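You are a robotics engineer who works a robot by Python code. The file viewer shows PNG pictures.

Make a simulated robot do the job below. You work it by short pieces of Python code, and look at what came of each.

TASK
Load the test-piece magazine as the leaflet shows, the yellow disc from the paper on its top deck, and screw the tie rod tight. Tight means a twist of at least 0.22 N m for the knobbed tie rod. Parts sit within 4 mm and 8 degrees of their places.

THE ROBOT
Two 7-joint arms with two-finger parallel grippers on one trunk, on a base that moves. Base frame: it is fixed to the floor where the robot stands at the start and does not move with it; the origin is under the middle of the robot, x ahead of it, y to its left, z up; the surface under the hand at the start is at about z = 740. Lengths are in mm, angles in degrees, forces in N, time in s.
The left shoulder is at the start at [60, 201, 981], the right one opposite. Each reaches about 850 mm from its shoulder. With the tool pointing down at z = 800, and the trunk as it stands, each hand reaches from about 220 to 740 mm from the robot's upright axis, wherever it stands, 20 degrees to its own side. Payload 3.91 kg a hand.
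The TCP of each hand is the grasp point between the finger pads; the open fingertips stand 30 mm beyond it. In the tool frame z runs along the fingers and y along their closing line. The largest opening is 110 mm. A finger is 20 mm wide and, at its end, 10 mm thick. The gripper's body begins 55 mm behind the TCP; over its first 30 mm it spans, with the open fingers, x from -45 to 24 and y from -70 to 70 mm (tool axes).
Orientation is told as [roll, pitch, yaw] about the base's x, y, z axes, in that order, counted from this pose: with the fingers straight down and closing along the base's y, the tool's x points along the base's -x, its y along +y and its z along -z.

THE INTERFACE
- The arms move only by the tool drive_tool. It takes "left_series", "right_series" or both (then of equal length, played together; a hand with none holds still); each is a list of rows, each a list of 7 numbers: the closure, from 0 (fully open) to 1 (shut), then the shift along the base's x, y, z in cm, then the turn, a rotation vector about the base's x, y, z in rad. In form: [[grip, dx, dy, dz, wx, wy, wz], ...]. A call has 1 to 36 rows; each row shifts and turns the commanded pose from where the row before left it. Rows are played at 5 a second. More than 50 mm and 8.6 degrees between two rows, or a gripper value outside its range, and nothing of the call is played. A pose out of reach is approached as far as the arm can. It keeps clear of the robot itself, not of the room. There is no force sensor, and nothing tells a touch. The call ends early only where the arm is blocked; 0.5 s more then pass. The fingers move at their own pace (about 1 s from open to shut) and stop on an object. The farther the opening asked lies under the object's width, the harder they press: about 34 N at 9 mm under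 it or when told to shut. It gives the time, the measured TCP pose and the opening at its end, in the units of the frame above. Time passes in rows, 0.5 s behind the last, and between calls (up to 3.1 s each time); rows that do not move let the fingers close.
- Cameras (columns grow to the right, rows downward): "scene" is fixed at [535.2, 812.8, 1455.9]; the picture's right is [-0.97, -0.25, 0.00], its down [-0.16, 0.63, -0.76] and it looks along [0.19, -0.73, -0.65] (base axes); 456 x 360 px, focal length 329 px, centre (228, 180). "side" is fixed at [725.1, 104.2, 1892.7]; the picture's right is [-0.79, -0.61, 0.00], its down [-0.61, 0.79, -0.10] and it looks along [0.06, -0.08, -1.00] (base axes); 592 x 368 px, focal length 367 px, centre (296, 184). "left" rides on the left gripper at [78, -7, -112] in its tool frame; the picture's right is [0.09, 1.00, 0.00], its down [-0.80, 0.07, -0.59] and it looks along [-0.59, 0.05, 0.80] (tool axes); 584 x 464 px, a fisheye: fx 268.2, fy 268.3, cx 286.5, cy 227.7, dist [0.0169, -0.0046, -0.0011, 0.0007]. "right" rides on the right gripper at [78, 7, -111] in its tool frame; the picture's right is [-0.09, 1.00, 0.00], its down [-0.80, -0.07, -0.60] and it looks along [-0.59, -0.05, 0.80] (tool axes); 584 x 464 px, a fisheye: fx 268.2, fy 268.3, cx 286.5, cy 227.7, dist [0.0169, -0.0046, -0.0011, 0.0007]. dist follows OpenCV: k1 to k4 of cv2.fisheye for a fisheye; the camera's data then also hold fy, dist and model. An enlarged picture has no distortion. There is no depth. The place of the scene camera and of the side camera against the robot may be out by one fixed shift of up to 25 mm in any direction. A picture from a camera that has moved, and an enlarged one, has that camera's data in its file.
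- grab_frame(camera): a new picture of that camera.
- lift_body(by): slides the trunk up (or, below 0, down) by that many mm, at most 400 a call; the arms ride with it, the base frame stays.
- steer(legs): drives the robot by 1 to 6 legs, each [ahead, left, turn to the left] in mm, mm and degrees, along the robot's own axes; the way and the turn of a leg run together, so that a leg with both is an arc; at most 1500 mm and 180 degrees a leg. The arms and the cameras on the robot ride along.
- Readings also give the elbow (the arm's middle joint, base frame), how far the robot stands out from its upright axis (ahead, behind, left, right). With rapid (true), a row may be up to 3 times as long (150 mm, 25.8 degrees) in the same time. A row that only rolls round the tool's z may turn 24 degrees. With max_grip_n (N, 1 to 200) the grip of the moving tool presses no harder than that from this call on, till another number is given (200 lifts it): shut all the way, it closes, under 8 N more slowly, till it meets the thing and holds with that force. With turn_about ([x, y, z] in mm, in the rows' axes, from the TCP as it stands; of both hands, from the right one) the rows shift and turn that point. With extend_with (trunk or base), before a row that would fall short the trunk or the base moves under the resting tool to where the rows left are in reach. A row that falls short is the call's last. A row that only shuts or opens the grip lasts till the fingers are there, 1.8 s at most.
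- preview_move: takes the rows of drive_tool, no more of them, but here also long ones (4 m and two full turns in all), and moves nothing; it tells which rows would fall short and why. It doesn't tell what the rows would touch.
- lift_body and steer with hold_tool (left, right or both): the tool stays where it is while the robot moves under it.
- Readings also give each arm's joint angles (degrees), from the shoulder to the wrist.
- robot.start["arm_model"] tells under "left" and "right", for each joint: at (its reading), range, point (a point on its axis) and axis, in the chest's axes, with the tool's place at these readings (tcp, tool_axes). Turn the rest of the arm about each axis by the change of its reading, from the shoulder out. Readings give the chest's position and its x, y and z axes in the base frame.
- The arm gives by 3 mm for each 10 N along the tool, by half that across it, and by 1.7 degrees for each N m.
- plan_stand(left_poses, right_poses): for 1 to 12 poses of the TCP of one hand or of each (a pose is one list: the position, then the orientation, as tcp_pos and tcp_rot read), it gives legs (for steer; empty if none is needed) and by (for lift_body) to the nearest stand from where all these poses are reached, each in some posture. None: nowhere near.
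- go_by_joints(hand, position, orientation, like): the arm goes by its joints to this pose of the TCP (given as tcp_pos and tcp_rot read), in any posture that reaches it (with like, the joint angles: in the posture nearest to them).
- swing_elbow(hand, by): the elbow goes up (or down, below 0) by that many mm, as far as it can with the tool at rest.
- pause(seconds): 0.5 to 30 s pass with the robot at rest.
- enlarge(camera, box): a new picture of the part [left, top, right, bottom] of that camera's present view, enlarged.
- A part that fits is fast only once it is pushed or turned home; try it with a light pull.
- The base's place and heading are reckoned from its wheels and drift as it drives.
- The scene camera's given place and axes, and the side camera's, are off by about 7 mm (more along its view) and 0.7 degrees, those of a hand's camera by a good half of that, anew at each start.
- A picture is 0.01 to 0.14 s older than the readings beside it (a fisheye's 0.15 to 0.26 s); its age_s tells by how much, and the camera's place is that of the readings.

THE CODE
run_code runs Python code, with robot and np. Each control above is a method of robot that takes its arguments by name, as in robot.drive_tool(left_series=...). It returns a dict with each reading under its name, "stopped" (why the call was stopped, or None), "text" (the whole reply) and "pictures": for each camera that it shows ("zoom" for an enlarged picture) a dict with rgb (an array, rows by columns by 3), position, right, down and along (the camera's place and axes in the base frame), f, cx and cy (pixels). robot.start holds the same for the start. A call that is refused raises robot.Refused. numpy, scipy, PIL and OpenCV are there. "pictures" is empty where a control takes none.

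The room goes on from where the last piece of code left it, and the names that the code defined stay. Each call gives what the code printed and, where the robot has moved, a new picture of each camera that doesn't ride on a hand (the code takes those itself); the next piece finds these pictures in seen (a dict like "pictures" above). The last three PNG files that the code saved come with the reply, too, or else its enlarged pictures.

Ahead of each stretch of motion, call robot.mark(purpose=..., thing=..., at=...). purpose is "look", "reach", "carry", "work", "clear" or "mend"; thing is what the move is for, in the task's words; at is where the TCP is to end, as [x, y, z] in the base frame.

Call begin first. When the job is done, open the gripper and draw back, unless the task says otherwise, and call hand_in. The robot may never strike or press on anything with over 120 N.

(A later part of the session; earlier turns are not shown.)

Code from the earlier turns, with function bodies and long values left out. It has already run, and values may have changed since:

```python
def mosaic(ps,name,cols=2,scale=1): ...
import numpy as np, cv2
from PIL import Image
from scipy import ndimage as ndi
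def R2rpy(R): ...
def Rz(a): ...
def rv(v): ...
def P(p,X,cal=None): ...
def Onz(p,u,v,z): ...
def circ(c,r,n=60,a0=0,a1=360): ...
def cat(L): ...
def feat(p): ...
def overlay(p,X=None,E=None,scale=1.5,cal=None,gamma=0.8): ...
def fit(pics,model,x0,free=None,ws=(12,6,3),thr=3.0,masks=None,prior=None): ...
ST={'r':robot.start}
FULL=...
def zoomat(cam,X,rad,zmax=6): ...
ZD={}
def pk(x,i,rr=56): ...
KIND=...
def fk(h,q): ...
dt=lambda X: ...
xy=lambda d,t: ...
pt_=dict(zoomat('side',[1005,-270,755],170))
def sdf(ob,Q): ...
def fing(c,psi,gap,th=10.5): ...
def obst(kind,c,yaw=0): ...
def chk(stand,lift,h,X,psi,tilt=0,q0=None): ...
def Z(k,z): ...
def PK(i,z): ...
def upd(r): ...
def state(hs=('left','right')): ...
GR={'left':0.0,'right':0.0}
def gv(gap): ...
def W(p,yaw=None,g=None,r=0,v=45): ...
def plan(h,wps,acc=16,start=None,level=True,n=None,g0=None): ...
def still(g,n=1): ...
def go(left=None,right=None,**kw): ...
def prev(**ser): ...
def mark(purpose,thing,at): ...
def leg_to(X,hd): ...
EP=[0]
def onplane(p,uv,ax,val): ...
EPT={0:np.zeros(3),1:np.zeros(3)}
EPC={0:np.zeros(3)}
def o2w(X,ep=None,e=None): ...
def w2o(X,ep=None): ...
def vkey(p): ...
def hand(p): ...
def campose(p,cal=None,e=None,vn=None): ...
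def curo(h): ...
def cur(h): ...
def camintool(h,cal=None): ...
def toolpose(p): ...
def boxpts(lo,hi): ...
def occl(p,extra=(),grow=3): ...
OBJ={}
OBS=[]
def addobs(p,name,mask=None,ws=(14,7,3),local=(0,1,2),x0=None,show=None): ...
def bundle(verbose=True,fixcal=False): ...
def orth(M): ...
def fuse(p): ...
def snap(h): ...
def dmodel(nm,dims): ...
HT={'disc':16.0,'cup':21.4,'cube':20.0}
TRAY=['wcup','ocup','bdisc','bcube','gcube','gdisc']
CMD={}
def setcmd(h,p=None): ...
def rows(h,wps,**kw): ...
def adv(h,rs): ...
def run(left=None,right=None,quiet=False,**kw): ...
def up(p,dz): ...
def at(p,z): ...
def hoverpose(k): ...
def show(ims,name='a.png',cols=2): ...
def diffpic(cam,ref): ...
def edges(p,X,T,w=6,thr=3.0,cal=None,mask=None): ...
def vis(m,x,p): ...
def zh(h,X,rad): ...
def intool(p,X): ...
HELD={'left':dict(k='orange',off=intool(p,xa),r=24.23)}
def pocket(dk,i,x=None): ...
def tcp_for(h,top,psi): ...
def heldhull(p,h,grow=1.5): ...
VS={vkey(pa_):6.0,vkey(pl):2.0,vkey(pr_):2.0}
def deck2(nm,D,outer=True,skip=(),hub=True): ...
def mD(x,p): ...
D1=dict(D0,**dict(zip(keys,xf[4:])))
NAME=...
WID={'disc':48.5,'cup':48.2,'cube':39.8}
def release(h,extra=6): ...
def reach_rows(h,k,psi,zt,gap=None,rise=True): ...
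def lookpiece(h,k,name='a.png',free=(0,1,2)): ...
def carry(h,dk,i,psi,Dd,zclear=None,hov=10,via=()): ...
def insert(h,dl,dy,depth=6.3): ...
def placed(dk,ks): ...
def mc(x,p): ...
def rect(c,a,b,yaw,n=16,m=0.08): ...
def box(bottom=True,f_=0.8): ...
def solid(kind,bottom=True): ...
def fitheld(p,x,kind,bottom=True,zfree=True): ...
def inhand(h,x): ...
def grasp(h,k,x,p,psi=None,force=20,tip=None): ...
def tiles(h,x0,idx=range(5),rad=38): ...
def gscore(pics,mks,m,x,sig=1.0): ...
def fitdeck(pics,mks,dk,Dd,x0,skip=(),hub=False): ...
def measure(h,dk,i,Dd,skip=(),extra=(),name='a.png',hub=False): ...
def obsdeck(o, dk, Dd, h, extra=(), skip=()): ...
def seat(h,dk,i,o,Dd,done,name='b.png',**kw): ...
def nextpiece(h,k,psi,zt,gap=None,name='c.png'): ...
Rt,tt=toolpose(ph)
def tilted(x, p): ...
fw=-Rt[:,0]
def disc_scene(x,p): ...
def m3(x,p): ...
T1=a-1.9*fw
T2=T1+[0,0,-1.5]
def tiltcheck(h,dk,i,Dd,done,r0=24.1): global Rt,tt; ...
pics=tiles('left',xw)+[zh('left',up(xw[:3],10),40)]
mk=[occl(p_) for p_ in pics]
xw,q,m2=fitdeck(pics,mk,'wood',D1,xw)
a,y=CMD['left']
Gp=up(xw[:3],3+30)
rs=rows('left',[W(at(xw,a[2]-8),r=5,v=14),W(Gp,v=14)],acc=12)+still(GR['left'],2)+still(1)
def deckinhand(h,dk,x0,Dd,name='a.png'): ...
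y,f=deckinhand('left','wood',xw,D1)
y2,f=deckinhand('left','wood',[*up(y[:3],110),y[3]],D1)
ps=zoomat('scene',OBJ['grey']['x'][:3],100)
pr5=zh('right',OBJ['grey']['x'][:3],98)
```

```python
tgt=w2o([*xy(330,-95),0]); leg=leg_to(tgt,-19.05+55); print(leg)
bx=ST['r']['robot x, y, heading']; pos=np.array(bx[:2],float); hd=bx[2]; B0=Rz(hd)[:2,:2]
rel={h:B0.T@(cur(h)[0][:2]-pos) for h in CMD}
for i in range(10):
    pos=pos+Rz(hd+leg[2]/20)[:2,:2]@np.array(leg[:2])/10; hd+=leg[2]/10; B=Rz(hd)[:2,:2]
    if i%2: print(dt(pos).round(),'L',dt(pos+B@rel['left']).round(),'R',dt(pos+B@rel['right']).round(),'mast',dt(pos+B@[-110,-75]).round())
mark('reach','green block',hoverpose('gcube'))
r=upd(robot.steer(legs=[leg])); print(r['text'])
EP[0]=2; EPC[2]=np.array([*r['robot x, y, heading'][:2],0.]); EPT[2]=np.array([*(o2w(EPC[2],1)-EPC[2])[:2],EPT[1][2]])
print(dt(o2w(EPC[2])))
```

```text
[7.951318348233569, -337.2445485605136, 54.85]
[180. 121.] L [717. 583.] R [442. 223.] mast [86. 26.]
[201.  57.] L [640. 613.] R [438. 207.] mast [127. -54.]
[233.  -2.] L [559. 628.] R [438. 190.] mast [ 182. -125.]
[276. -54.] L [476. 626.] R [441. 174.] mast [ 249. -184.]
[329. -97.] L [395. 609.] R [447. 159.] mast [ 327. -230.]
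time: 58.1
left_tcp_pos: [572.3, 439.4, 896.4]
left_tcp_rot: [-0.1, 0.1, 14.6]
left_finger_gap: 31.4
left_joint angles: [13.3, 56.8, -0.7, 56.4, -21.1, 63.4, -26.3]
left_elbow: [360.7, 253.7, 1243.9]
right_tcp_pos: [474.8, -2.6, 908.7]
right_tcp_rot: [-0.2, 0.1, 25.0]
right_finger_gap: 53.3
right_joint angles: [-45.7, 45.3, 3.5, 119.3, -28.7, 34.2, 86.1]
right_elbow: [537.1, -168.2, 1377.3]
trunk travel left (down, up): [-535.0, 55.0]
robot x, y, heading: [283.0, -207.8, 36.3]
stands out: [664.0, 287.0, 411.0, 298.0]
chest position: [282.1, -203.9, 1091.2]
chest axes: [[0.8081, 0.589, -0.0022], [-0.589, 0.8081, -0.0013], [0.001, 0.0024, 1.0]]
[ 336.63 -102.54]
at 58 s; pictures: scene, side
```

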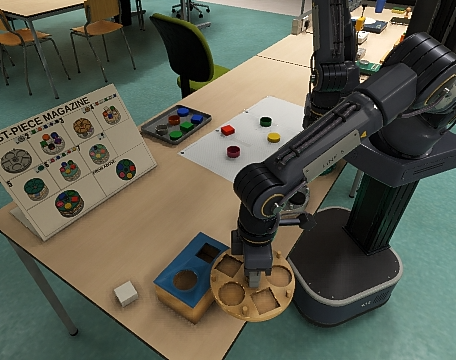

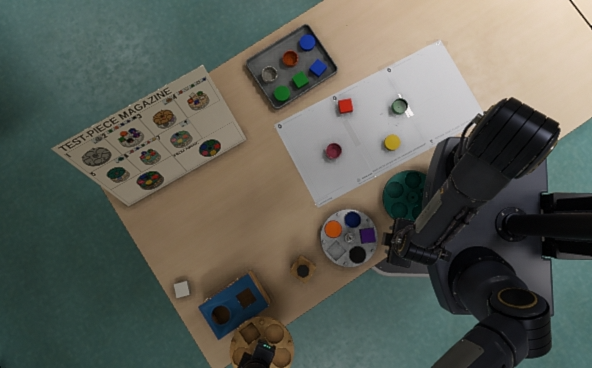

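```python
f=snap('right'); f['tm']=ST['r']['time']; VS[vkey(f)]=2.0
pg2=zh('right',OBJ['grey']['x'][:3],98); ims=[]
print(addobs(pg2,'grey',mask=occl(pg2,placed('grey',['orange','bcup','purple','black'])),ws=(30,15,7,3),show=ims))
ims.append(overlay(f,np.array([OBJ[k]['x'][:3] for k in ['pink','yellow','red','gcup','teal']]),None,1.0))
bundle(); mosaic(ims,'a.png',2,1.3)
for k in ['grey']+TRAY: print(k,OBJ[k]['x'])
tray=np.array([Onz(pt_,u/2,v/2,760) for u,v in [(672,45),(895,378),(462,645),(243,305)]])
ptr=zoomat('scene',[1005,-270,755],150); ptr2=zoomat('side',[1005,-270,755],150)
def traym(x,p): return rect(x[:3],x[3],x[5],x[4],20,0.12)
xt_,_,q=fit([ptr,ptr2],traym,[*tray.mean(0),97,-18.5,121],ws=(8,4,2)); print('tray',xt_,q,dt(xt_))
mosaic([overlay(p_,traym(xt_,p_)[0],None,1.5) for p_ in (ptr,ptr2)],'b.png',2)
def traysdf(Q): return -sdf(('s',xt_[:2],np.array([xt_[3]-4,xt_[5]-4]),xt_[4]),Q)
def room(k,left,angs):
    obs=[obst(KIND[j],OBJ[j]['x'],OBJ[j]['x'][4]) for j in left if j!=k]; w_=41.2 if KIND[k]=='cube' else 48.6
    print(k,' '.join('%d:%.0f'%(a_,min([sdf(o_,fing(OBJ[k]['x'],a_,w_,10)).min() for o_ in obs]+[traysdf(fing(OBJ[k]['x'],a_,w_,10)).min()])) for a_ in angs))
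left=list(TRAY)
for k in ['gcube','wcup','gdisc','ocup','bcube','bdisc']:
    room(k,left,[OBJ[k]['x'][4]%90-90,OBJ[k]['x'][4]%90] if KIND[k]=='cube' else range(-90,90,15)); left.remove(k)
```

```text
(array([552.7 ,  55.88, 767.9 ,  81.46,   1.  ]), {'n': 62, 'med': 0.19311612121056237, 'inl': 0.9193548387096774}, 60)
scene [ 0.54  0.23  0.04  3.85 13.8  -3.19] +- [0.02 0.06 0.05 1.31 0.7  0.91]
side [-0.17  0.01  0.26  9.04  9.02 10.21] +- [0.06 0.05 0.08 1.24 1.41 0.85]
left [ 0.35 -0.12 -0.65  1.33  0.37 -0.9 ] +- [0.07 0.07 0.06 0.22 0.23 0.58]
right [ 0.16 -0.1   0.46 -2.7   0.06 11.18] +- [0.08 0.07 0.06 0.22 0.24 0.56]
sh [-8.19  3.51 -9.86] +- [3.64 4.16 5.4 ]
fg [-0.34  0.61] +- [0.07 0.16]
tab [739.62] +- [0.58]
('ep', 1) [ 1.77  0.85 -0.03] +- [0.66 0.7  0.07]
('ep', 2) [-1.86  0.48 -0.69] +- [1.99 2.11 0.31]
cost 1174.317326823086 [(59.7, ('left', 0, 'teal')), (56.9, ('scene', None, 'teal')), (52.1, ('side', None, 'teal')), (48.2, ('right', 1, 'grey')), (44.9, ('left', 1, 'teal')), (41.6, ('scene', None, 'wcup'))]
view noise rms [0.05 0.04 0.03 0.87 0.54 0.74] 14
grey [552.    52.28 767.3   80.84   1.  ]
wcup [1056.94 -205.6   763.77   24.34    0.  ]
ocup [1035.89 -287.74  764.45   24.17    0.  ]
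bdisc [1027.25 -365.4   758.81   24.53    0.  ]
bcube [ 948.24 -318.27  763.53   19.98   -2.77   20.62   20.6 ]
gcube [ 969.49 -253.03  763.25   19.98   69.88   20.62   20.6 ]
gdisc [ 988.9  -183.05  759.06   24.41    0.  ]
tray [1018.81 -272.02  760.45   92.19  -19.69  118.53] {'n': 149, 'med': 0.07663157863363879, 'inl': 0.9530201342281879} [1051.77   75.42]
gcube -20:14 69:5
wcup -90:11 -75:11 -60:7 -45:4 -30:4 -15:4 0:3 15:5 30:9 45:13 60:12 75:13
gdisc -90:-6 -75:-4 -60:0 -45:6 -30:5 -15:6 0:5 15:2 30:-3 45:-5 60:-5 75:-5
ocup -90:31 -75:33 -60:30 -45:23 -30:18 -15:18 0:19 15:18 30:22 45:29 60:31 75:32
bcube -2:15 87:5
bdisc -90:8 -75:2 -60:-3 -45:-6 -30:-6 -15:-6 0:-6 15:-4 30:-0 45:6 60:13 75:14
at 58 s; pictures: a.png, b.png
```

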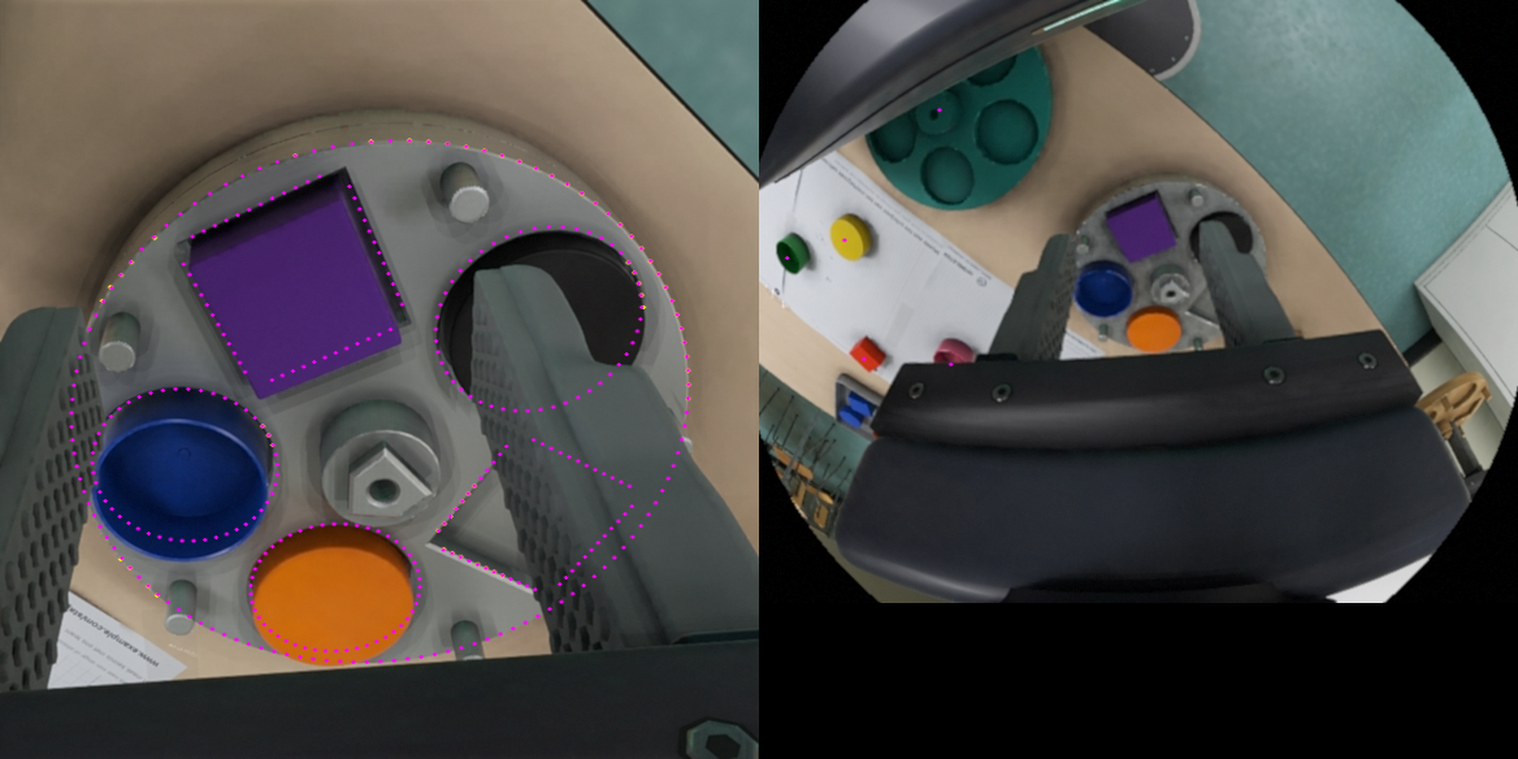

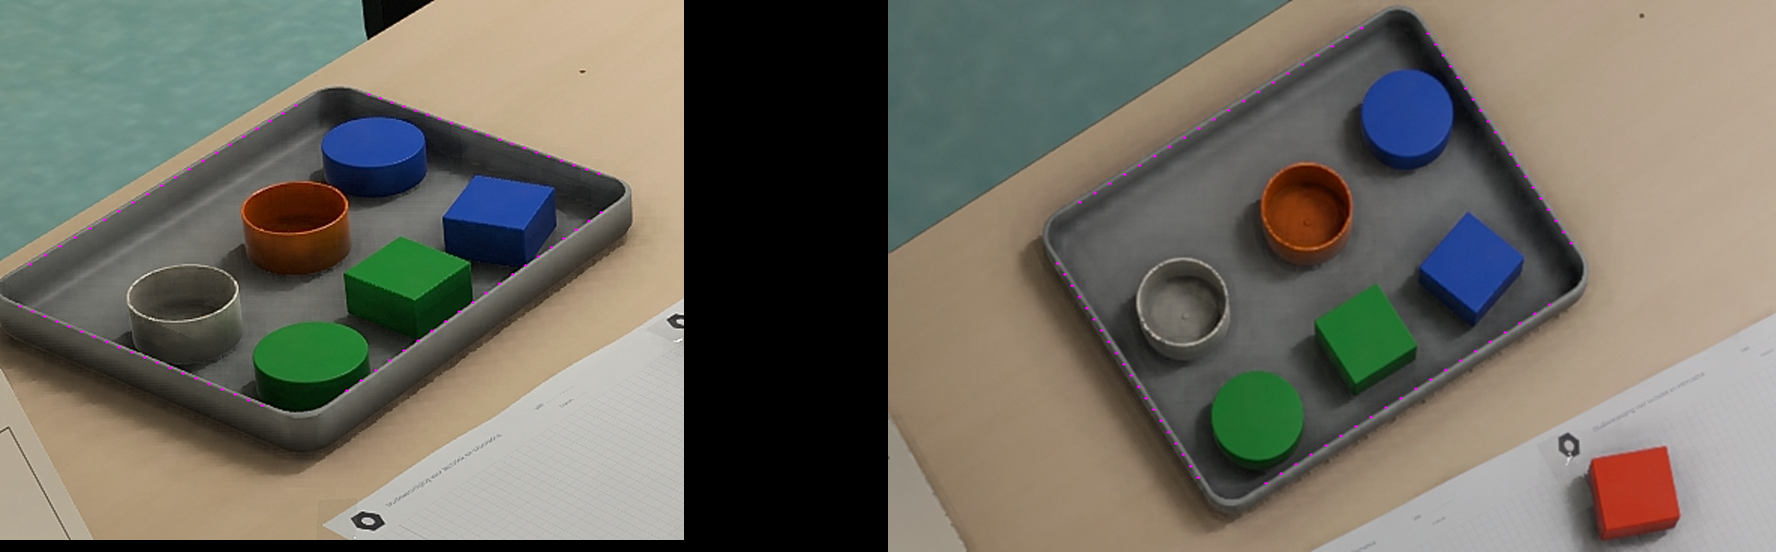

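```python
setcmd('right',f); setcmd('left')
def reach_rows(h,k,psi,zt,gap=None,rise=True,via=()):
    H=hoverpose(k); a=CMD[h][0]; gp=gv(WID[KIND[k]]+16 if gap is None else gap)
    wps=([W(at(a,zt),r=(max(zt-a[2]-22,5),60))] if rise else [])+list(via)+[W(at(H,max(zt-15 if rise else 0,H[2]+30)),psi,gp,r=(70,28)),W(H,v=25)]
    rs=rows(h,wps); return rs+still(gp,2),H
rs,H=reach_rows('right','gcube',-20,850,rise=False); print(prev(right=rs))
mark('reach','green block',H); run(right=rs)
x,p=lookpiece('right','gcube')
ims=[]
for k in ['gcube','gdisc','bcube']:
    p_=zh('right',up(OBJ[k]['x'][:3],-8),48); print(k,addobs(p_,k,ws=(30,15,7,3),local=(0,1),show=ims))
mosaic(ims,'b.png',3)
```

```text
every row is in reach
right rows 18 cmd [ 969.49 -253.03  811.25] -20.0 err [ 0.61 -2.52 -0.45] rot [  0.1    0.1  -19.79] gap 56.4 t 62.3
gcube seen [  659.1  -1096.86   763.25    19.98    68.75    20.62    20.6 ] was [ 969.49 -253.03  763.25   19.98   69.88   20.62   20.6 ] {'n': 0, 'med': nan, 'inl': nan} in tool [   6.64 -897.05   45.33]
gcube (array([ 966.15, -259.51,  763.25,   19.98,   68.44,   20.62,   20.6 ]), {'n': 60, 'med': 0.3985315065353465, 'inl': 0.8166666666666667}, 52)
gdisc (array([ 986.59, -189.81,  759.06,   24.41,    0.  ]), {'n': 87, 'med': 0.3977382318042403, 'inl': 0.8735632183908046}, 76)
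bcube (array([ 944.05, -315.96,  763.53,   19.98,   -3.45,   20.62,   20.6 ]), {'n': 40, 'med': 0.6407890710134789, 'inl': 0.975}, 33)
at 62 s; pictures: scene, side, a.png, b.png
```

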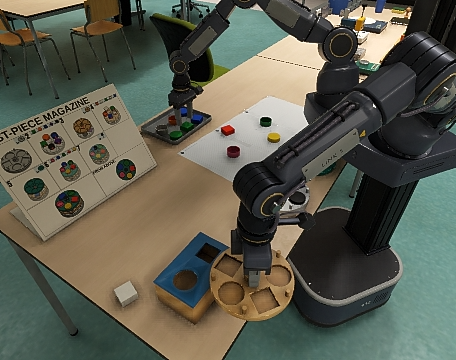

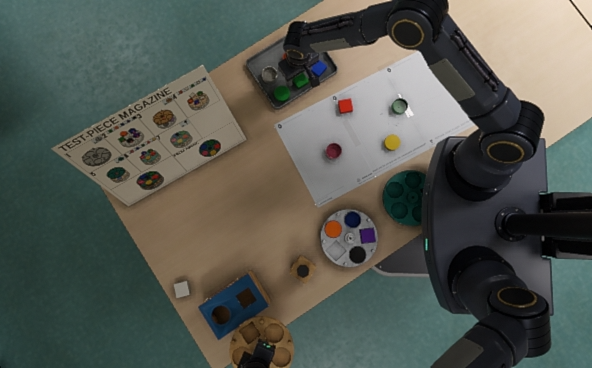

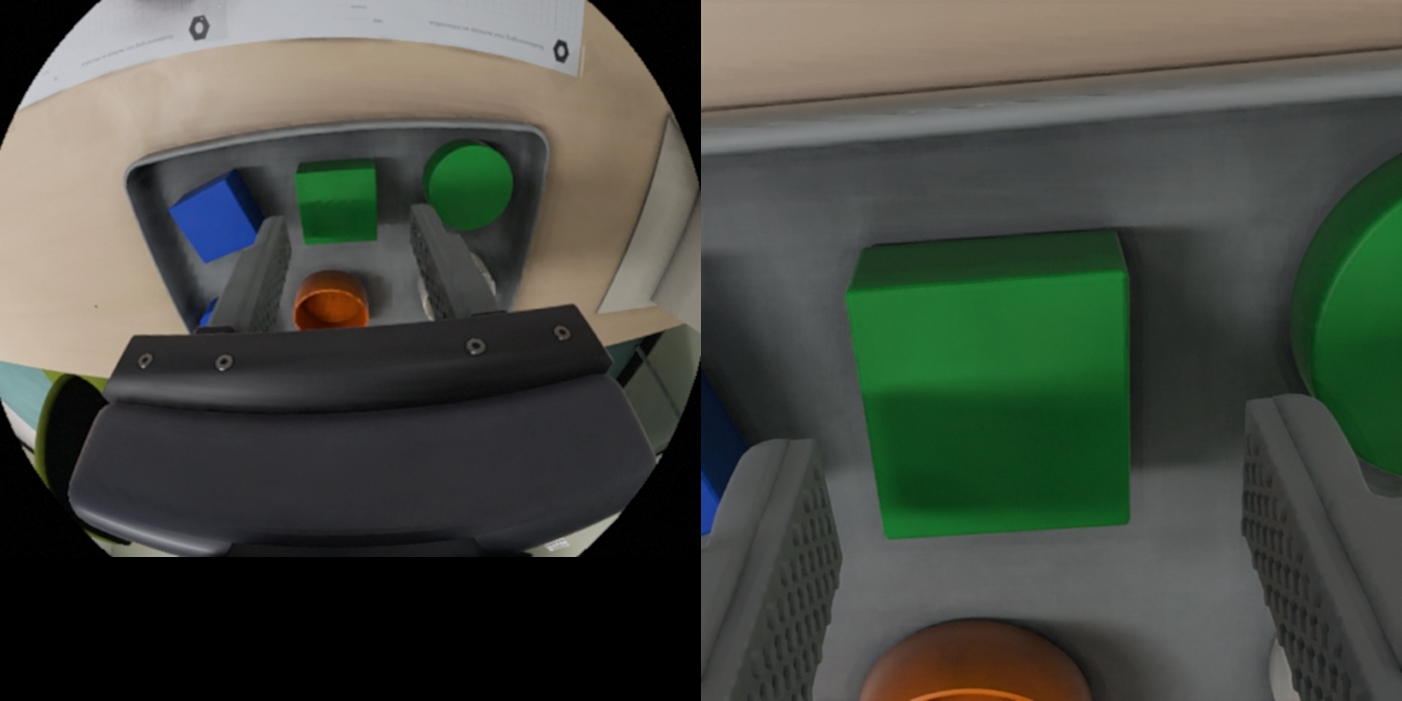

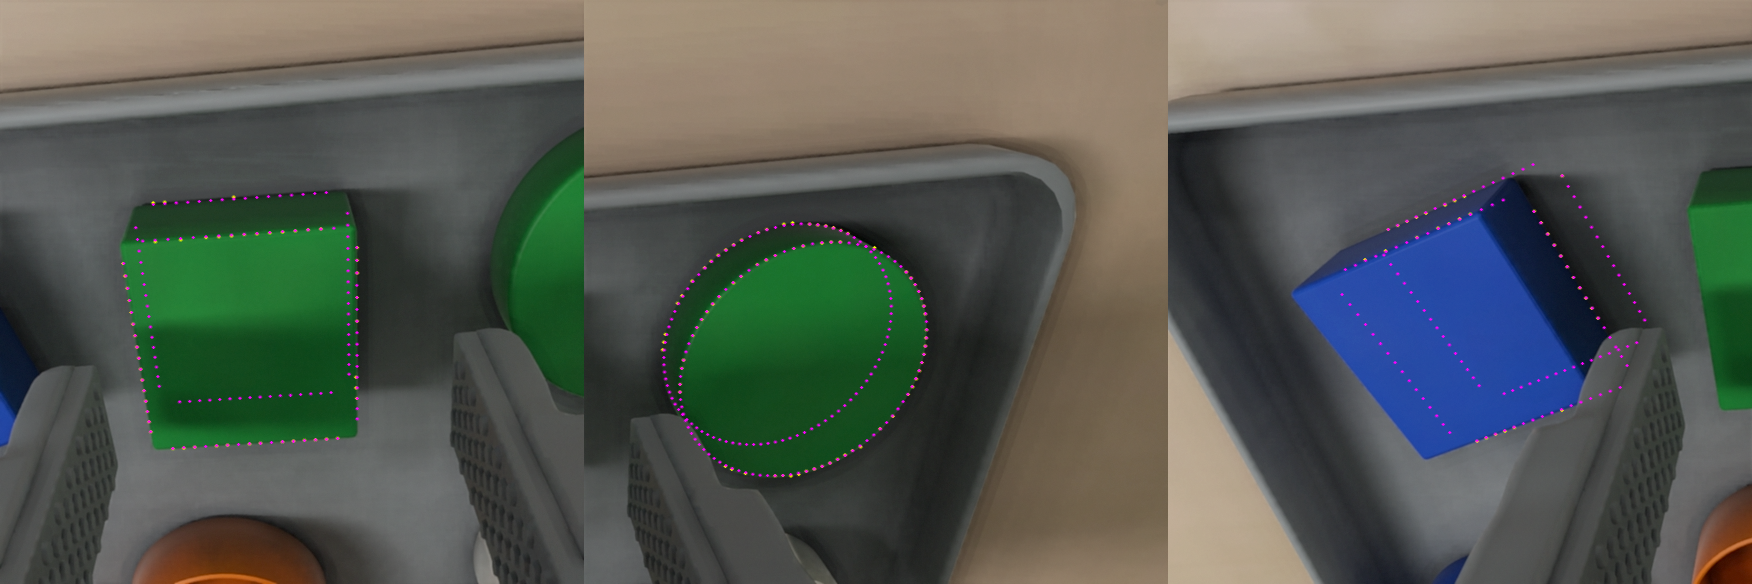

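```python
OBS.pop(); bundle(False); print(EPT[2])
def lookpiece(h,k,name='a.png',free=(0,1,2),span=9):
    o=OBJ[k]; p=zh(h,up(o['x'][:3],-8),50); kind=KIND[k]; yw=[4] if kind=='cube' else []; mk=occl(p)
    F=feat(p); Gm=np.sqrt(sum(ndi.gaussian_gradient_magnitude(F[...,i],2.5)**2 for i in range(3)))**0.5
    X=vis(o['model'],o['x'],p); best=(-1,None)
    for dx in np.arange(-span,span+.1,0.6):
        for dy in np.arange(-span,span+.1,0.6):
            q=P(p,X+[dx,dy,0]); s=(ndi.map_coordinates(Gm,[q[:,1],q[:,0]],order=1,mode='constant')*mk(q)).mean()
            if s>best[0]: best=(s,dx,dy)
    x=o['x'].copy(); x[:2]+=best[1:]; pr=[3,3,1.5,1,3,1,1][:len(x)]
    x,_,q=fit([p],o['model'],x,[0,1]+yw,ws=(10,5,3),masks=[mk],prior=pr)
    x,_,q=fit([p],o['model'],x,list(free)+yw,ws=(5,3,2.5),masks=[mk],prior=pr)
    print(k,'seen',x[:5],'was',o['x'][:5],q,'in tool',intool(p,x))
    mosaic([overlay(FULL[h],None,None,1.1),overlay(p,vis(o['model'],x,p),None,1.1)],name,2)
    return x,p
def carry(h,dk,i,psi,Dd,zclear=None,hov=6,via=(),settle=3):
    k=HELD[h]['k']; kind=KIND[k]; c=pk(OBJ[dk]['x'],i,Dd['ring'])
    if kind=='cube': psi=psi+((OBJ[dk]['x'][3]-72*i-HELD[h]['yaw']-psi+45)%90-45)
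    T_=tcp_for(h,up(c,hov+HT[kind]),psi); a=CMD[h][0]; zc_=T_[2]+34 if zclear is None else zclear
    rs=rows(h,[W(at(a,zc_),r=(max(zc_-a[2]-28,10),60))]+list(via)+[W(at(T_,zc_),psi,r=(45,14)),W(T_,v=14)])+still(1,settle)
    pv=prev(**{h:rs})
    if 'every row' not in pv: print(pv); return None
    mark('carry',NAME[k],T_); return run(**{h:rs})
x,p=lookpiece('right','gcube',name='c.png')
if np.linalg.norm(intool(p,x)[:2])<9 and grasp('right','gcube',x,p,force=30):
    carry('right','grey',0,-9,D1)
    o=measure('right','grey',0,D1,extra=placed('grey',['orange','bcup','purple','black']))
```

```text
[ 1.   -2.29  0.07]
gcube seen [ 969.08 -252.75  764.12   19.98   69.38] was [ 969.54 -253.06  763.31   19.98   69.5 ] {'n': 65, 'med': 0.19399351778150453, 'inl': 0.9692307692307692} in tool [ 2.77 -5.06 46.64]
right rows 6 cmd [ 969.08 -252.75  783.52] -20.62 err [0.47 0.55 1.88] rot [  0.     0.3  -20.63] gap 38.9 t 64.3
held {'k': 'gcube', 'off': array([-0.1 ,  0.27, 20.53]), 'r': np.float64(19.98), 'yaw': np.float64(89.97732051259423), 'rest': [np.float64(20.62), np.float64(20.6)]} {'n': 72, 'med': 0.13868484217428562, 'inl': 0.9444444444444444}
right rows 21 cmd [560.62 106.14 814.46] -9.13 err [ 0.41  1.69 -0.86] rot [-0.1   0.   -9.43] gap 38.9 t 69.2
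piece in tool [-1.16 -0.04 21.97] {'n': 67, 'med': 0.12258215594328363, 'inl': 0.9402985074626866}
deck [552.86  51.04 766.15  80.6 ] {'n': 85, 'med': 0.19853658937285892, 'inl': 0.9882352941176471, 's': 68}
delta [-0.53 -1.74 -4.7 ] dyaw -0.05 tool [561.22 107.12 813.42] [-0.09  0.05 -9.34]
at 69 s; pictures: scene, side, c.png, b.png, a.png
```

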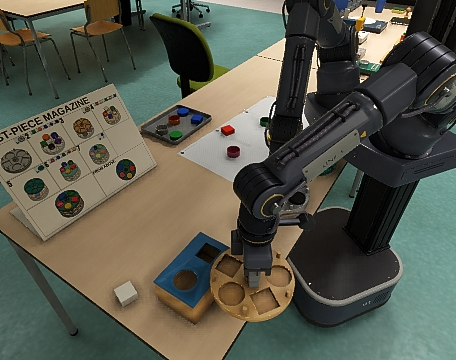

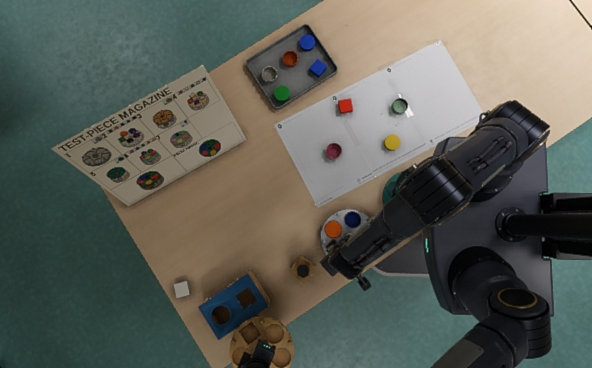

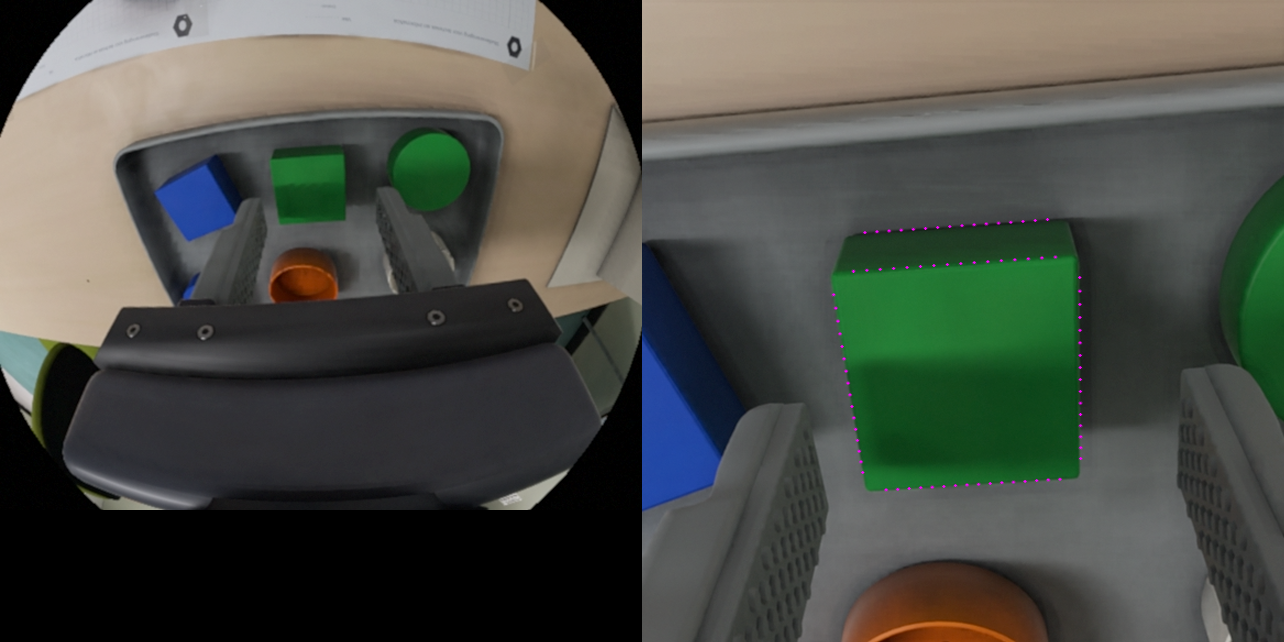

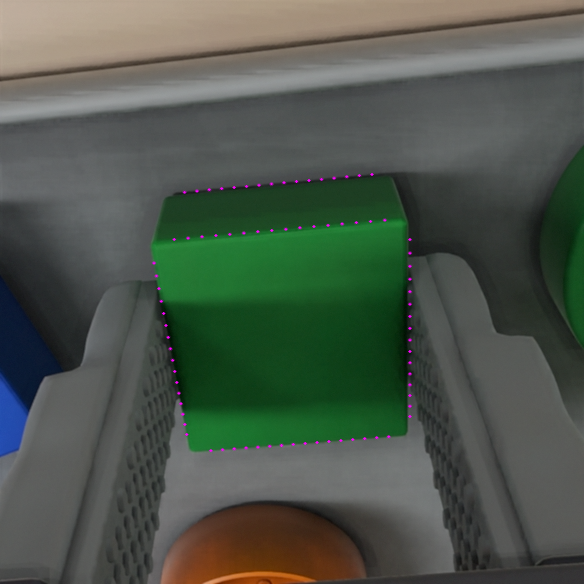

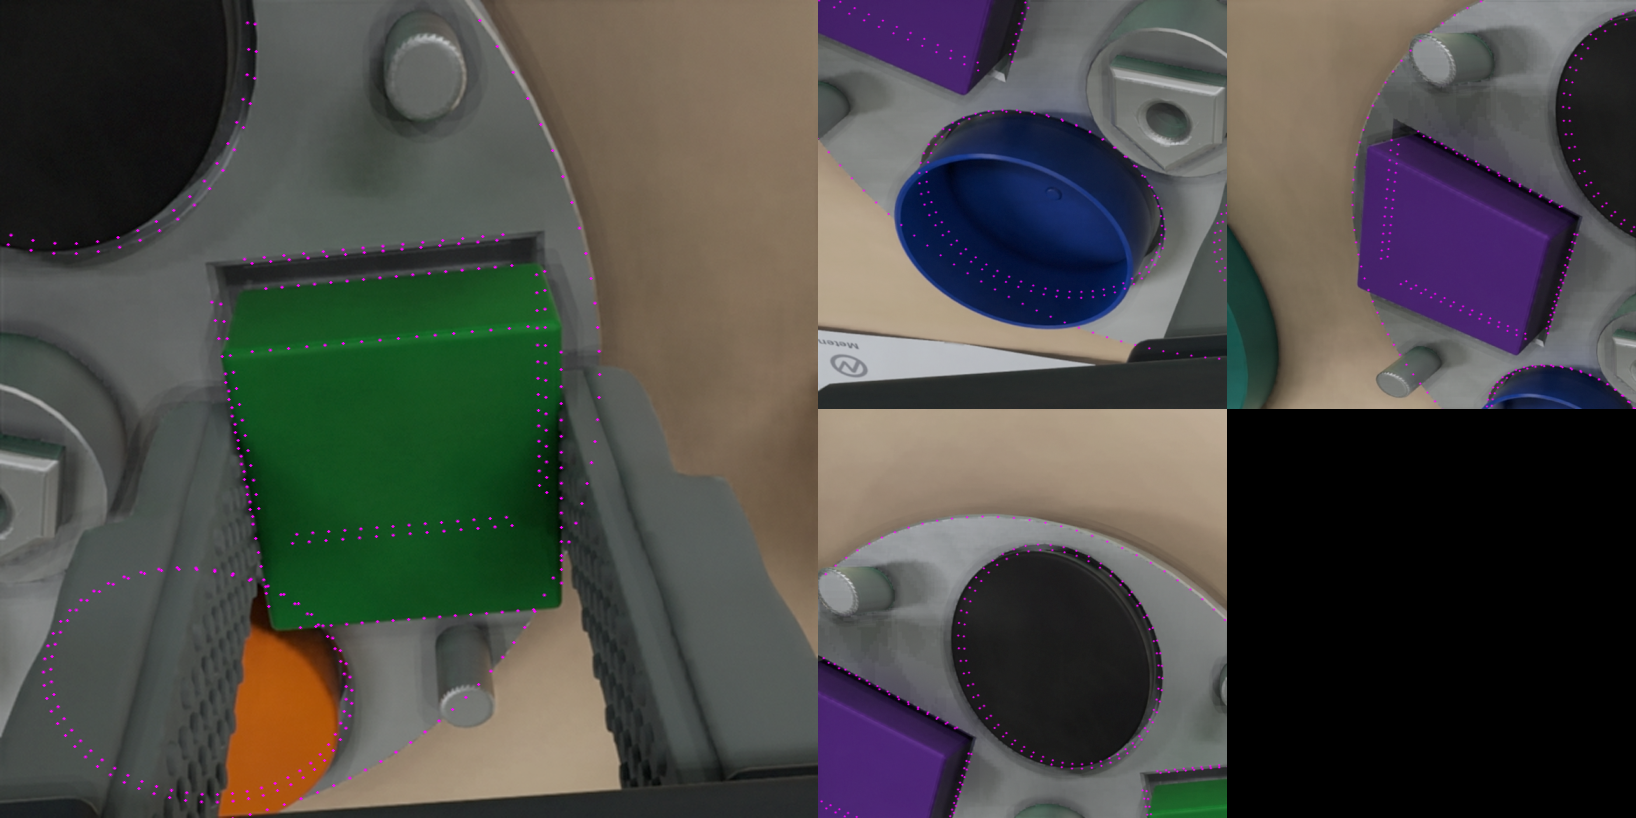

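```python
ph=o[4][0]; xa=o[3]
for x0 in (xa,xa+[0.6,0,1,0,0,0,0]):
    xb,_,q=fit([ph],box(),x0,[0,1,2,4,5,6],ws=(10,6,3),prior=[3,3,2,1,2,1,.5]); print(xb,q,intool(ph,xb))
xc,_,q=fit([p],box(),x,[0,1,2,4,5,6],ws=(8,5,3),prior=[3,3,2,1,2,1,.5]); print(xc,q,intool(p,xc))
xd=o[2]; pc=pk(xd,0,D1['ring']); print('delta',pc-up(xb[:3],-xb[6]))
Image.fromarray(overlay(ph,np.vstack([vis(box(),xb,ph),deck2('grey',D1)(xd,ph)[0]]),None,2.2,gamma=0.6)).save('a.png')
```

```text
[562.77 106.8  791.32  19.98  80.64  20.3   22.55] {'n': 74, 'med': 0.12015200063533392, 'inl': 0.9054054054054054} [-1.6  -0.03 22.1 ]
[562.75 106.8  791.36  19.98  80.64  20.29  22.53] {'n': 76, 'med': 0.1325909557544234, 'inl': 0.9210526315789473} [-1.58 -0.03 22.07]
[ 969.41 -252.89  763.8    19.98   69.48   20.5    22.07] {'n': 78, 'med': 0.12204945835975808, 'inl': 0.9743589743589743} [ 2.41 -5.09 46.96]
delta [-0.94 -1.68 -2.68]
at 69 s; pictures: a.png
```

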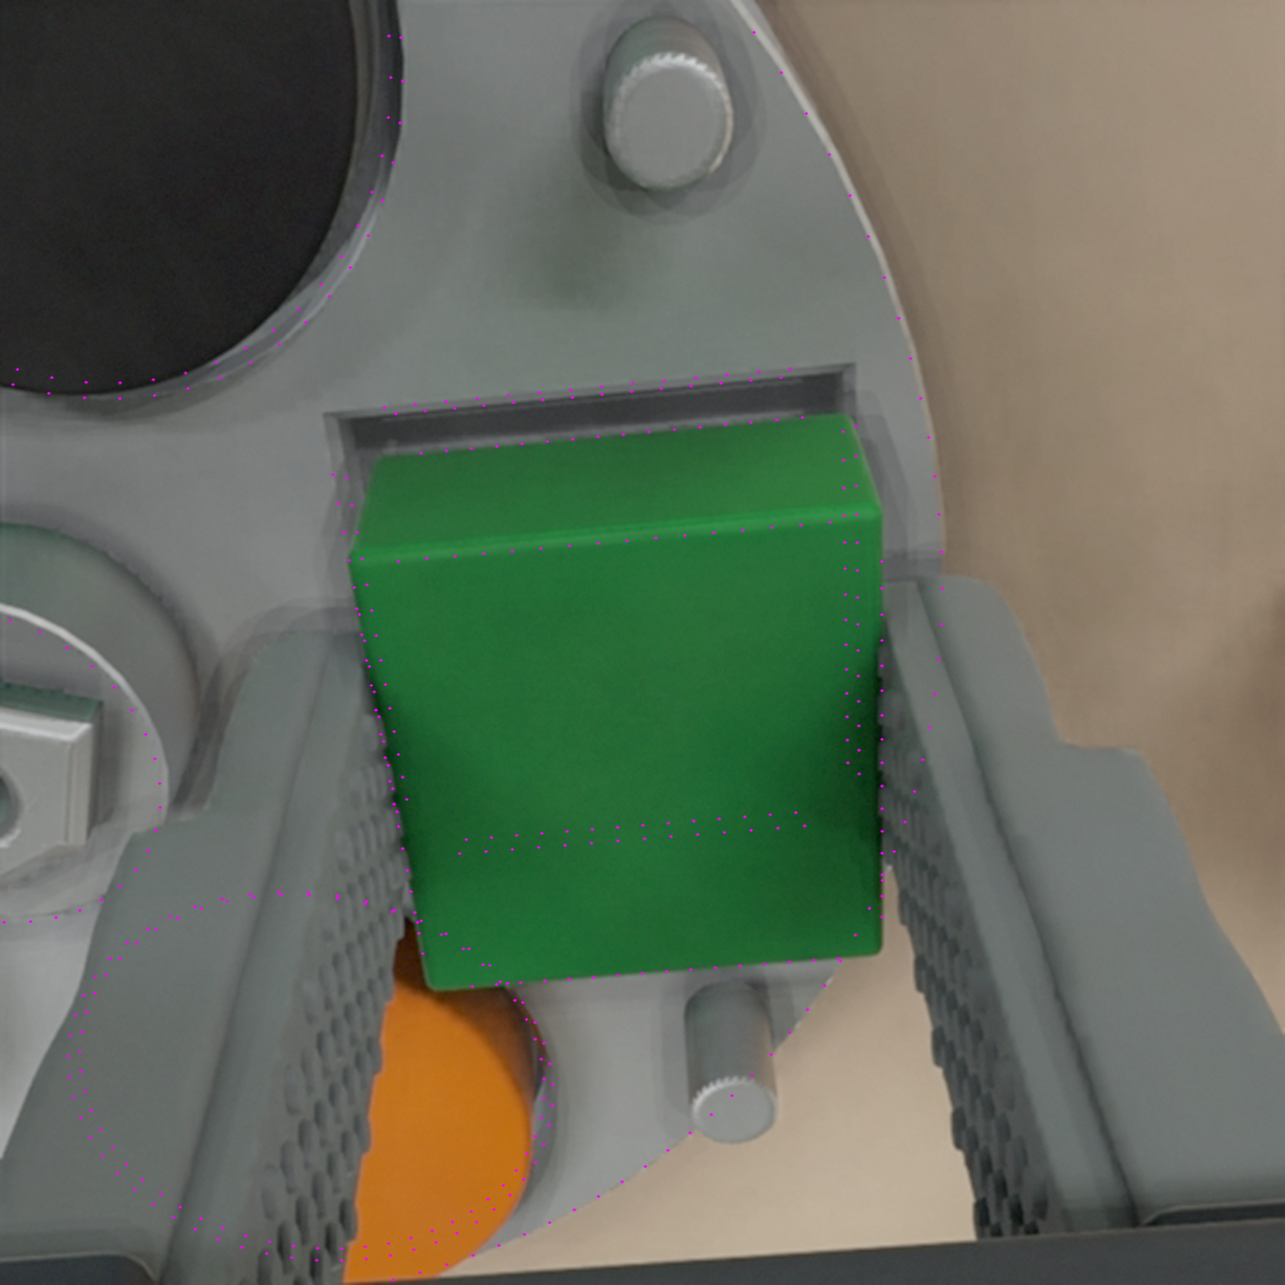

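```python
def insert(h,dl,dy,depth=6.3):
    a,y=CMD[h]; k=HELD[h]['k']
    T1=a+[dl[0],dl[1],min(dl[2]*0.25,0)]; T2=a+dl+[0,0,-depth]
    rs=rows(h,[W(T1,y+dy,r=1.2,v=3),W(T2,v=4.5)],acc=4)+still(1,2)
    mark('carry',NAME[k],T2); r=run(**{h:rs}); HELD[h]['bottom']=False; return r
HELD['right']['off']=np.array([-0.8,0,21.4])
o=(np.array([-0.25,-1.8,-5.2]),)+o[1:]
ok,o2=seat('right','grey',0,o,D1,['orange','bcup','purple','black'])
```

```text
right rows 6 cmd [560.37 104.34 802.96] -9.18 err [ 0.16  0.98 -0.16] rot [ 0.    0.   -9.33] gap 38.9 t 70.5
piece in tool [-0.87  0.04 21.4 ] {'n': 56, 'med': 0.4812097071391933, 'inl': 0.8392857142857143}
deck [551.77  52.74 767.14  80.59] {'n': 125, 'med': 0.3119452822172319, 'inl': 0.992, 's': 117}
delta [0.19 1.75 5.79] dyaw -0.16 tool [559.71 105.17 803.35] [ 0.    0.07 -9.34]
SEATED
at 71 s; pictures: scene, side, b.png
```

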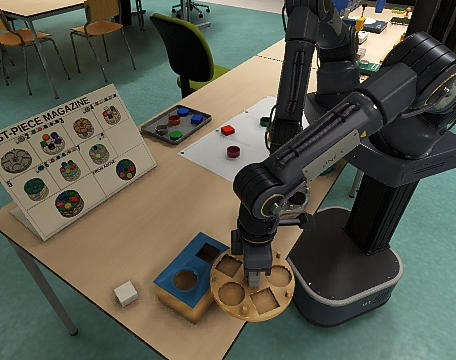

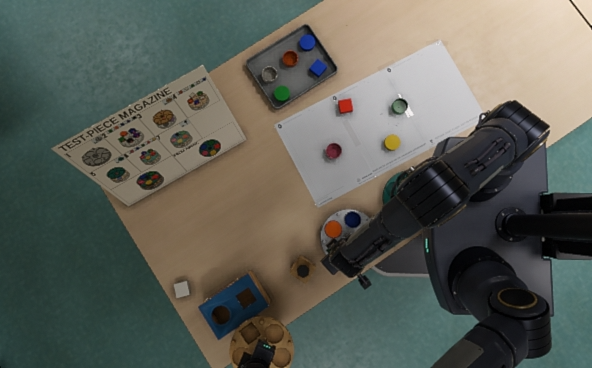

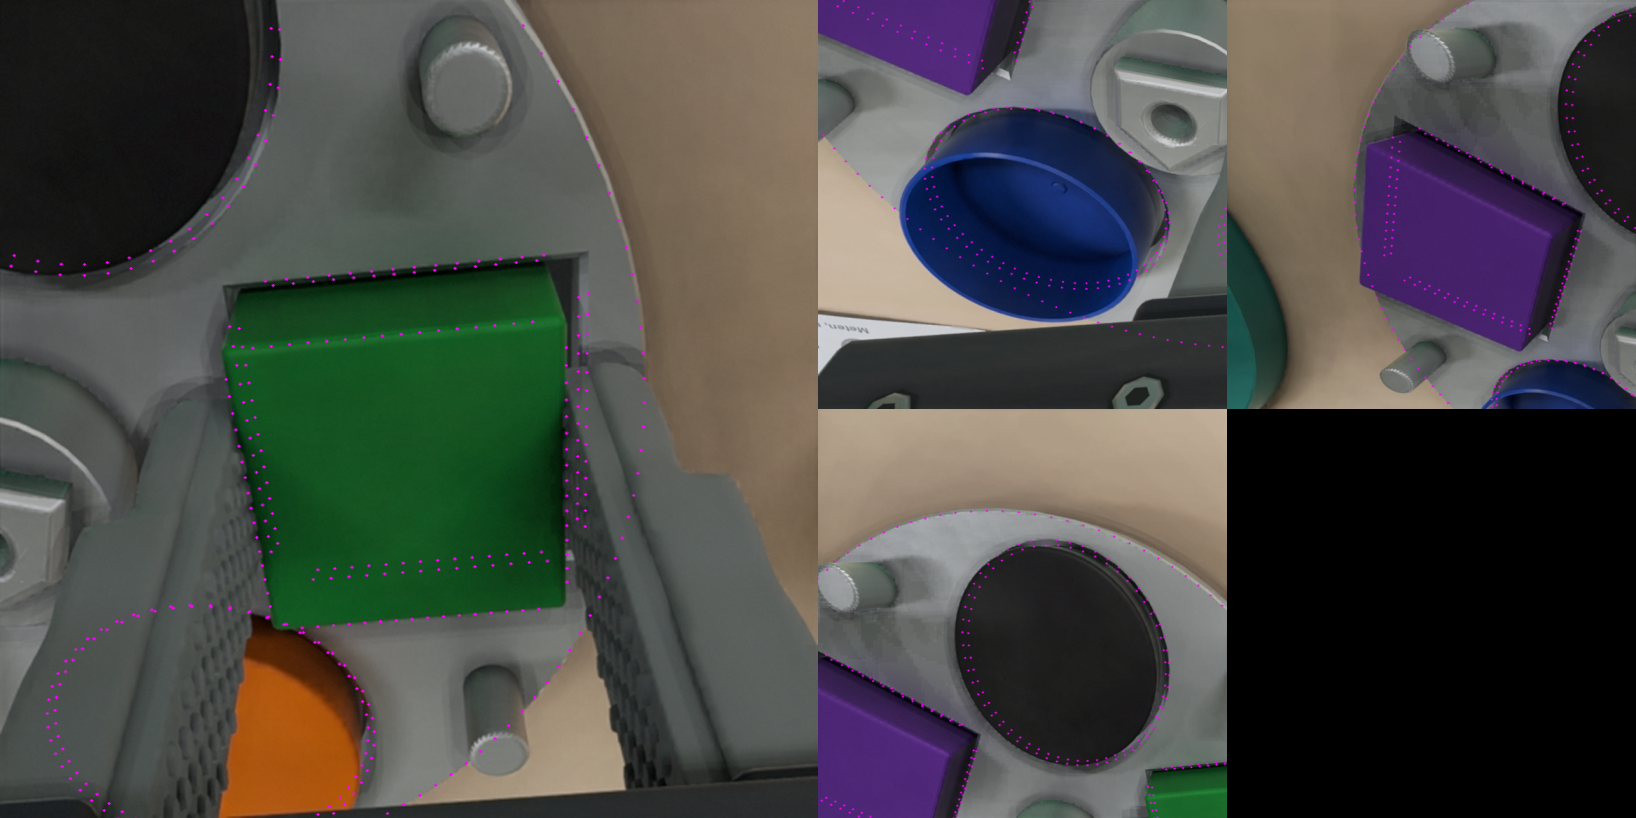

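```python
release('right',4)
setcmd('right'); setcmd('left')
rr,H=reach_rows('right','wcup',58,855)
gx=OBJ['grey']['x']; psi=gx[3]-HELD['left']['yaw']; top=np.array([gx[0],gx[1],gx[2]+21.3+7+13]); T_=tcp_for('left',top,psi); a=CMD['left'][0]
rl=rows('left',[W(at(T_,a[2]),psi,r=(40,30),v=38),W(T_,v=12)],acc=9)+still(1,4)
rl=still(1,5)+rl; n=max(len(rl),len(rr)); rr+=still(rr[-1][0],n-len(rr)); rl+=still(1,n-len(rl)); print(n,psi,T_)
pv=prev(left=rl,right=rr); print(pv)
if 'every row' in pv:
    mark('carry','wooden deck',T_); run(left=rl,right=rr)
    xw=np.array([*top,gx[3]])
    pA=[zoomat('side',up(top,-20),100),zoomat('scene',up(top,-20),100)]
    m2=deck2('wood',D1,hub=False)
    mosaic([overlay(p_,m2(xw,p_)[0][::2],None,1.6) for p_ in pA],'a.png',2)
```

```text
right rows 1 cmd [560.37 104.34 802.96] -9.18 err [0.66 1.29 0.14] rot [-0.1   0.   -9.33] gap 44.9 t 71.5
26 41.03097624785105 [551.    51.3  841.91]
every row is in reach
left rows 26 cmd [551.    51.3  841.91] 41.03 err [0.3  0.52 0.39] rot [-0.1   0.2  40.87] gap 31.4 t 77.5
right rows 26 cmd [1057.02 -205.67  811.82] 58.0 err [ 0.48 -2.13  0.08] rot [ 0.1   0.2  57.87] gap 64.2 t 77.5
at 77 s; pictures: scene, side, a.png
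```

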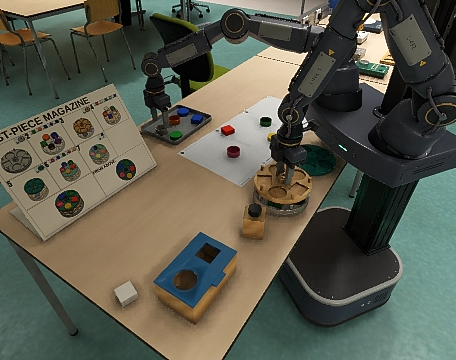

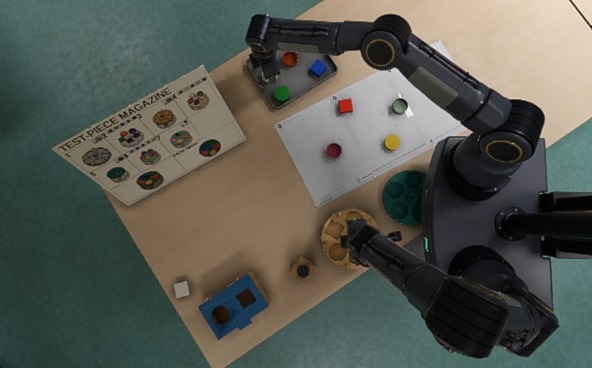

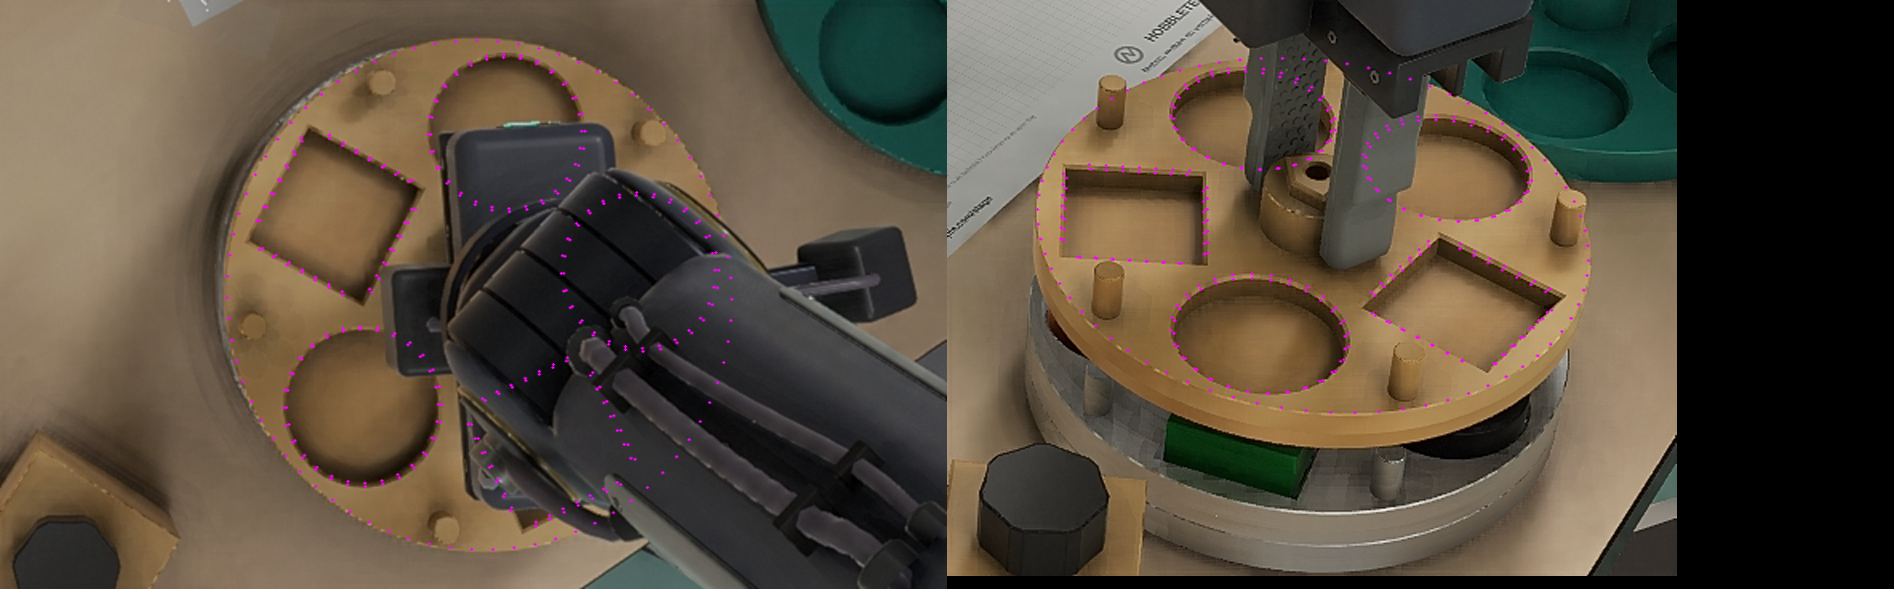

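```python
def armmask(p,grow=4):
    im=np.asarray(p['rgb']).astype(float); sat=(im.max(2)-im.min(2))/(im.max(2)+8); M=ndi.binary_opening(sat<0.2,iterations=3)&(im.mean(2)<110)
    M=ndi.binary_dilation(M,iterations=grow); H_,W_=M.shape
    def f(e):
        i=np.clip(e.astype(int),0,[W_-1,H_-1]); return ~M[i[:,1],i[:,0]]
    return f
def fixedfit(dk,x0,pics,mks,free=None):
    m=deck2(dk,D1,hub=False); best=None
    for d in [(0,0,0),(.6,0,0),(-.6,0,0),(0,.6,0),(0,-.6,0),(0,0,.8),(0,0,-.8)]:
        x,_,q=fit(pics,m,np.array(x0)+[*d,0],free,ws=(2.5,1.5,1.2),thr=2,masks=mks); s=gscore(pics,mks,m,x,0.6)
        if best is None or s>best[0]: best=(s,x,q)
    return best[1],best[2]
GF,q=fixedfit('grey',gx[:4],ZD['grey'][:2],[None,None]); print('grey at start',GF,q)
def hover_meas(dk,x0,name='a.png'):
    pA=[zoomat('side',up(x0[:3],-15),100),zoomat('scene',up(x0[:3],-15),100)]; mks=[armmask(p_) for p_ in pA]
    m1=deck2(dk,dict(D1,ri=26.0,ro=26.0,si=22.1,so=22.1,ch=0),hub=False)
    x,_,q=fit(pA,m1,x0,ws=(8,4,2),masks=mks); x,q=fixedfit(dk,x,pA,mks); print(dk,x,q,'rel. to grey',x-GF)
    mosaic([overlay(p_,deck2(dk,D1,hub=False)(x,p_)[0],None,1.6) for p_ in pA],name,2); return x,pA
xw1,pA=hover_meas('wood',xw)
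# has the grey deck stayed where it was?
def greyrim(x,p):
    az=np.degrees(np.arctan2(*(np.array(p['position'])-x[:3])[1::-1])); return cat([circ(x[:3],85.2,60,az-70,az+75),circ(up(x[:3],-27.5),85.3,60,az-10,az+80)])
for p_ in (ZD['grey'][1],pA[1]): print(fit([p_],greyrim,GF,[0,1],ws=(3,2))[::2])
y3,f=deckinhand('left','wood',xw1,D1,name='b.png')
```

```text
grey at start [552.02  52.24 767.52  80.86] {'n': 889, 'med': 0.27121842256208684, 'inl': 1.0}
wood [552.12  53.26 809.37  81.12] {'n': 547, 'med': 0.227250709893974, 'inl': 0.9945155393053017} rel. to grey [ 0.1   1.02 41.85  0.26]
(array([551.87,  52.78, 767.52,  80.86]), {'n': 93, 'med': 0.3418011491277061, 'inl': 0.989247311827957})
(array([552.1 ,  52.39, 767.52,  80.86]), {'n': 73, 'med': 0.15275577433665657, 'inl': 0.8904109589041096})
wood deck [551.54  51.98 809.42  80.75  -0.15   0.13] {'n': 494, 'med': 0.12862364052176894, 'inl': 0.9939271255060729} in tool [-1.41  0.08 33.24] yaw rel 39.82 tool [550.59  51.14 842.67] [-0.11  0.25 40.92]
at 77 s; pictures: a.png, b.png
```

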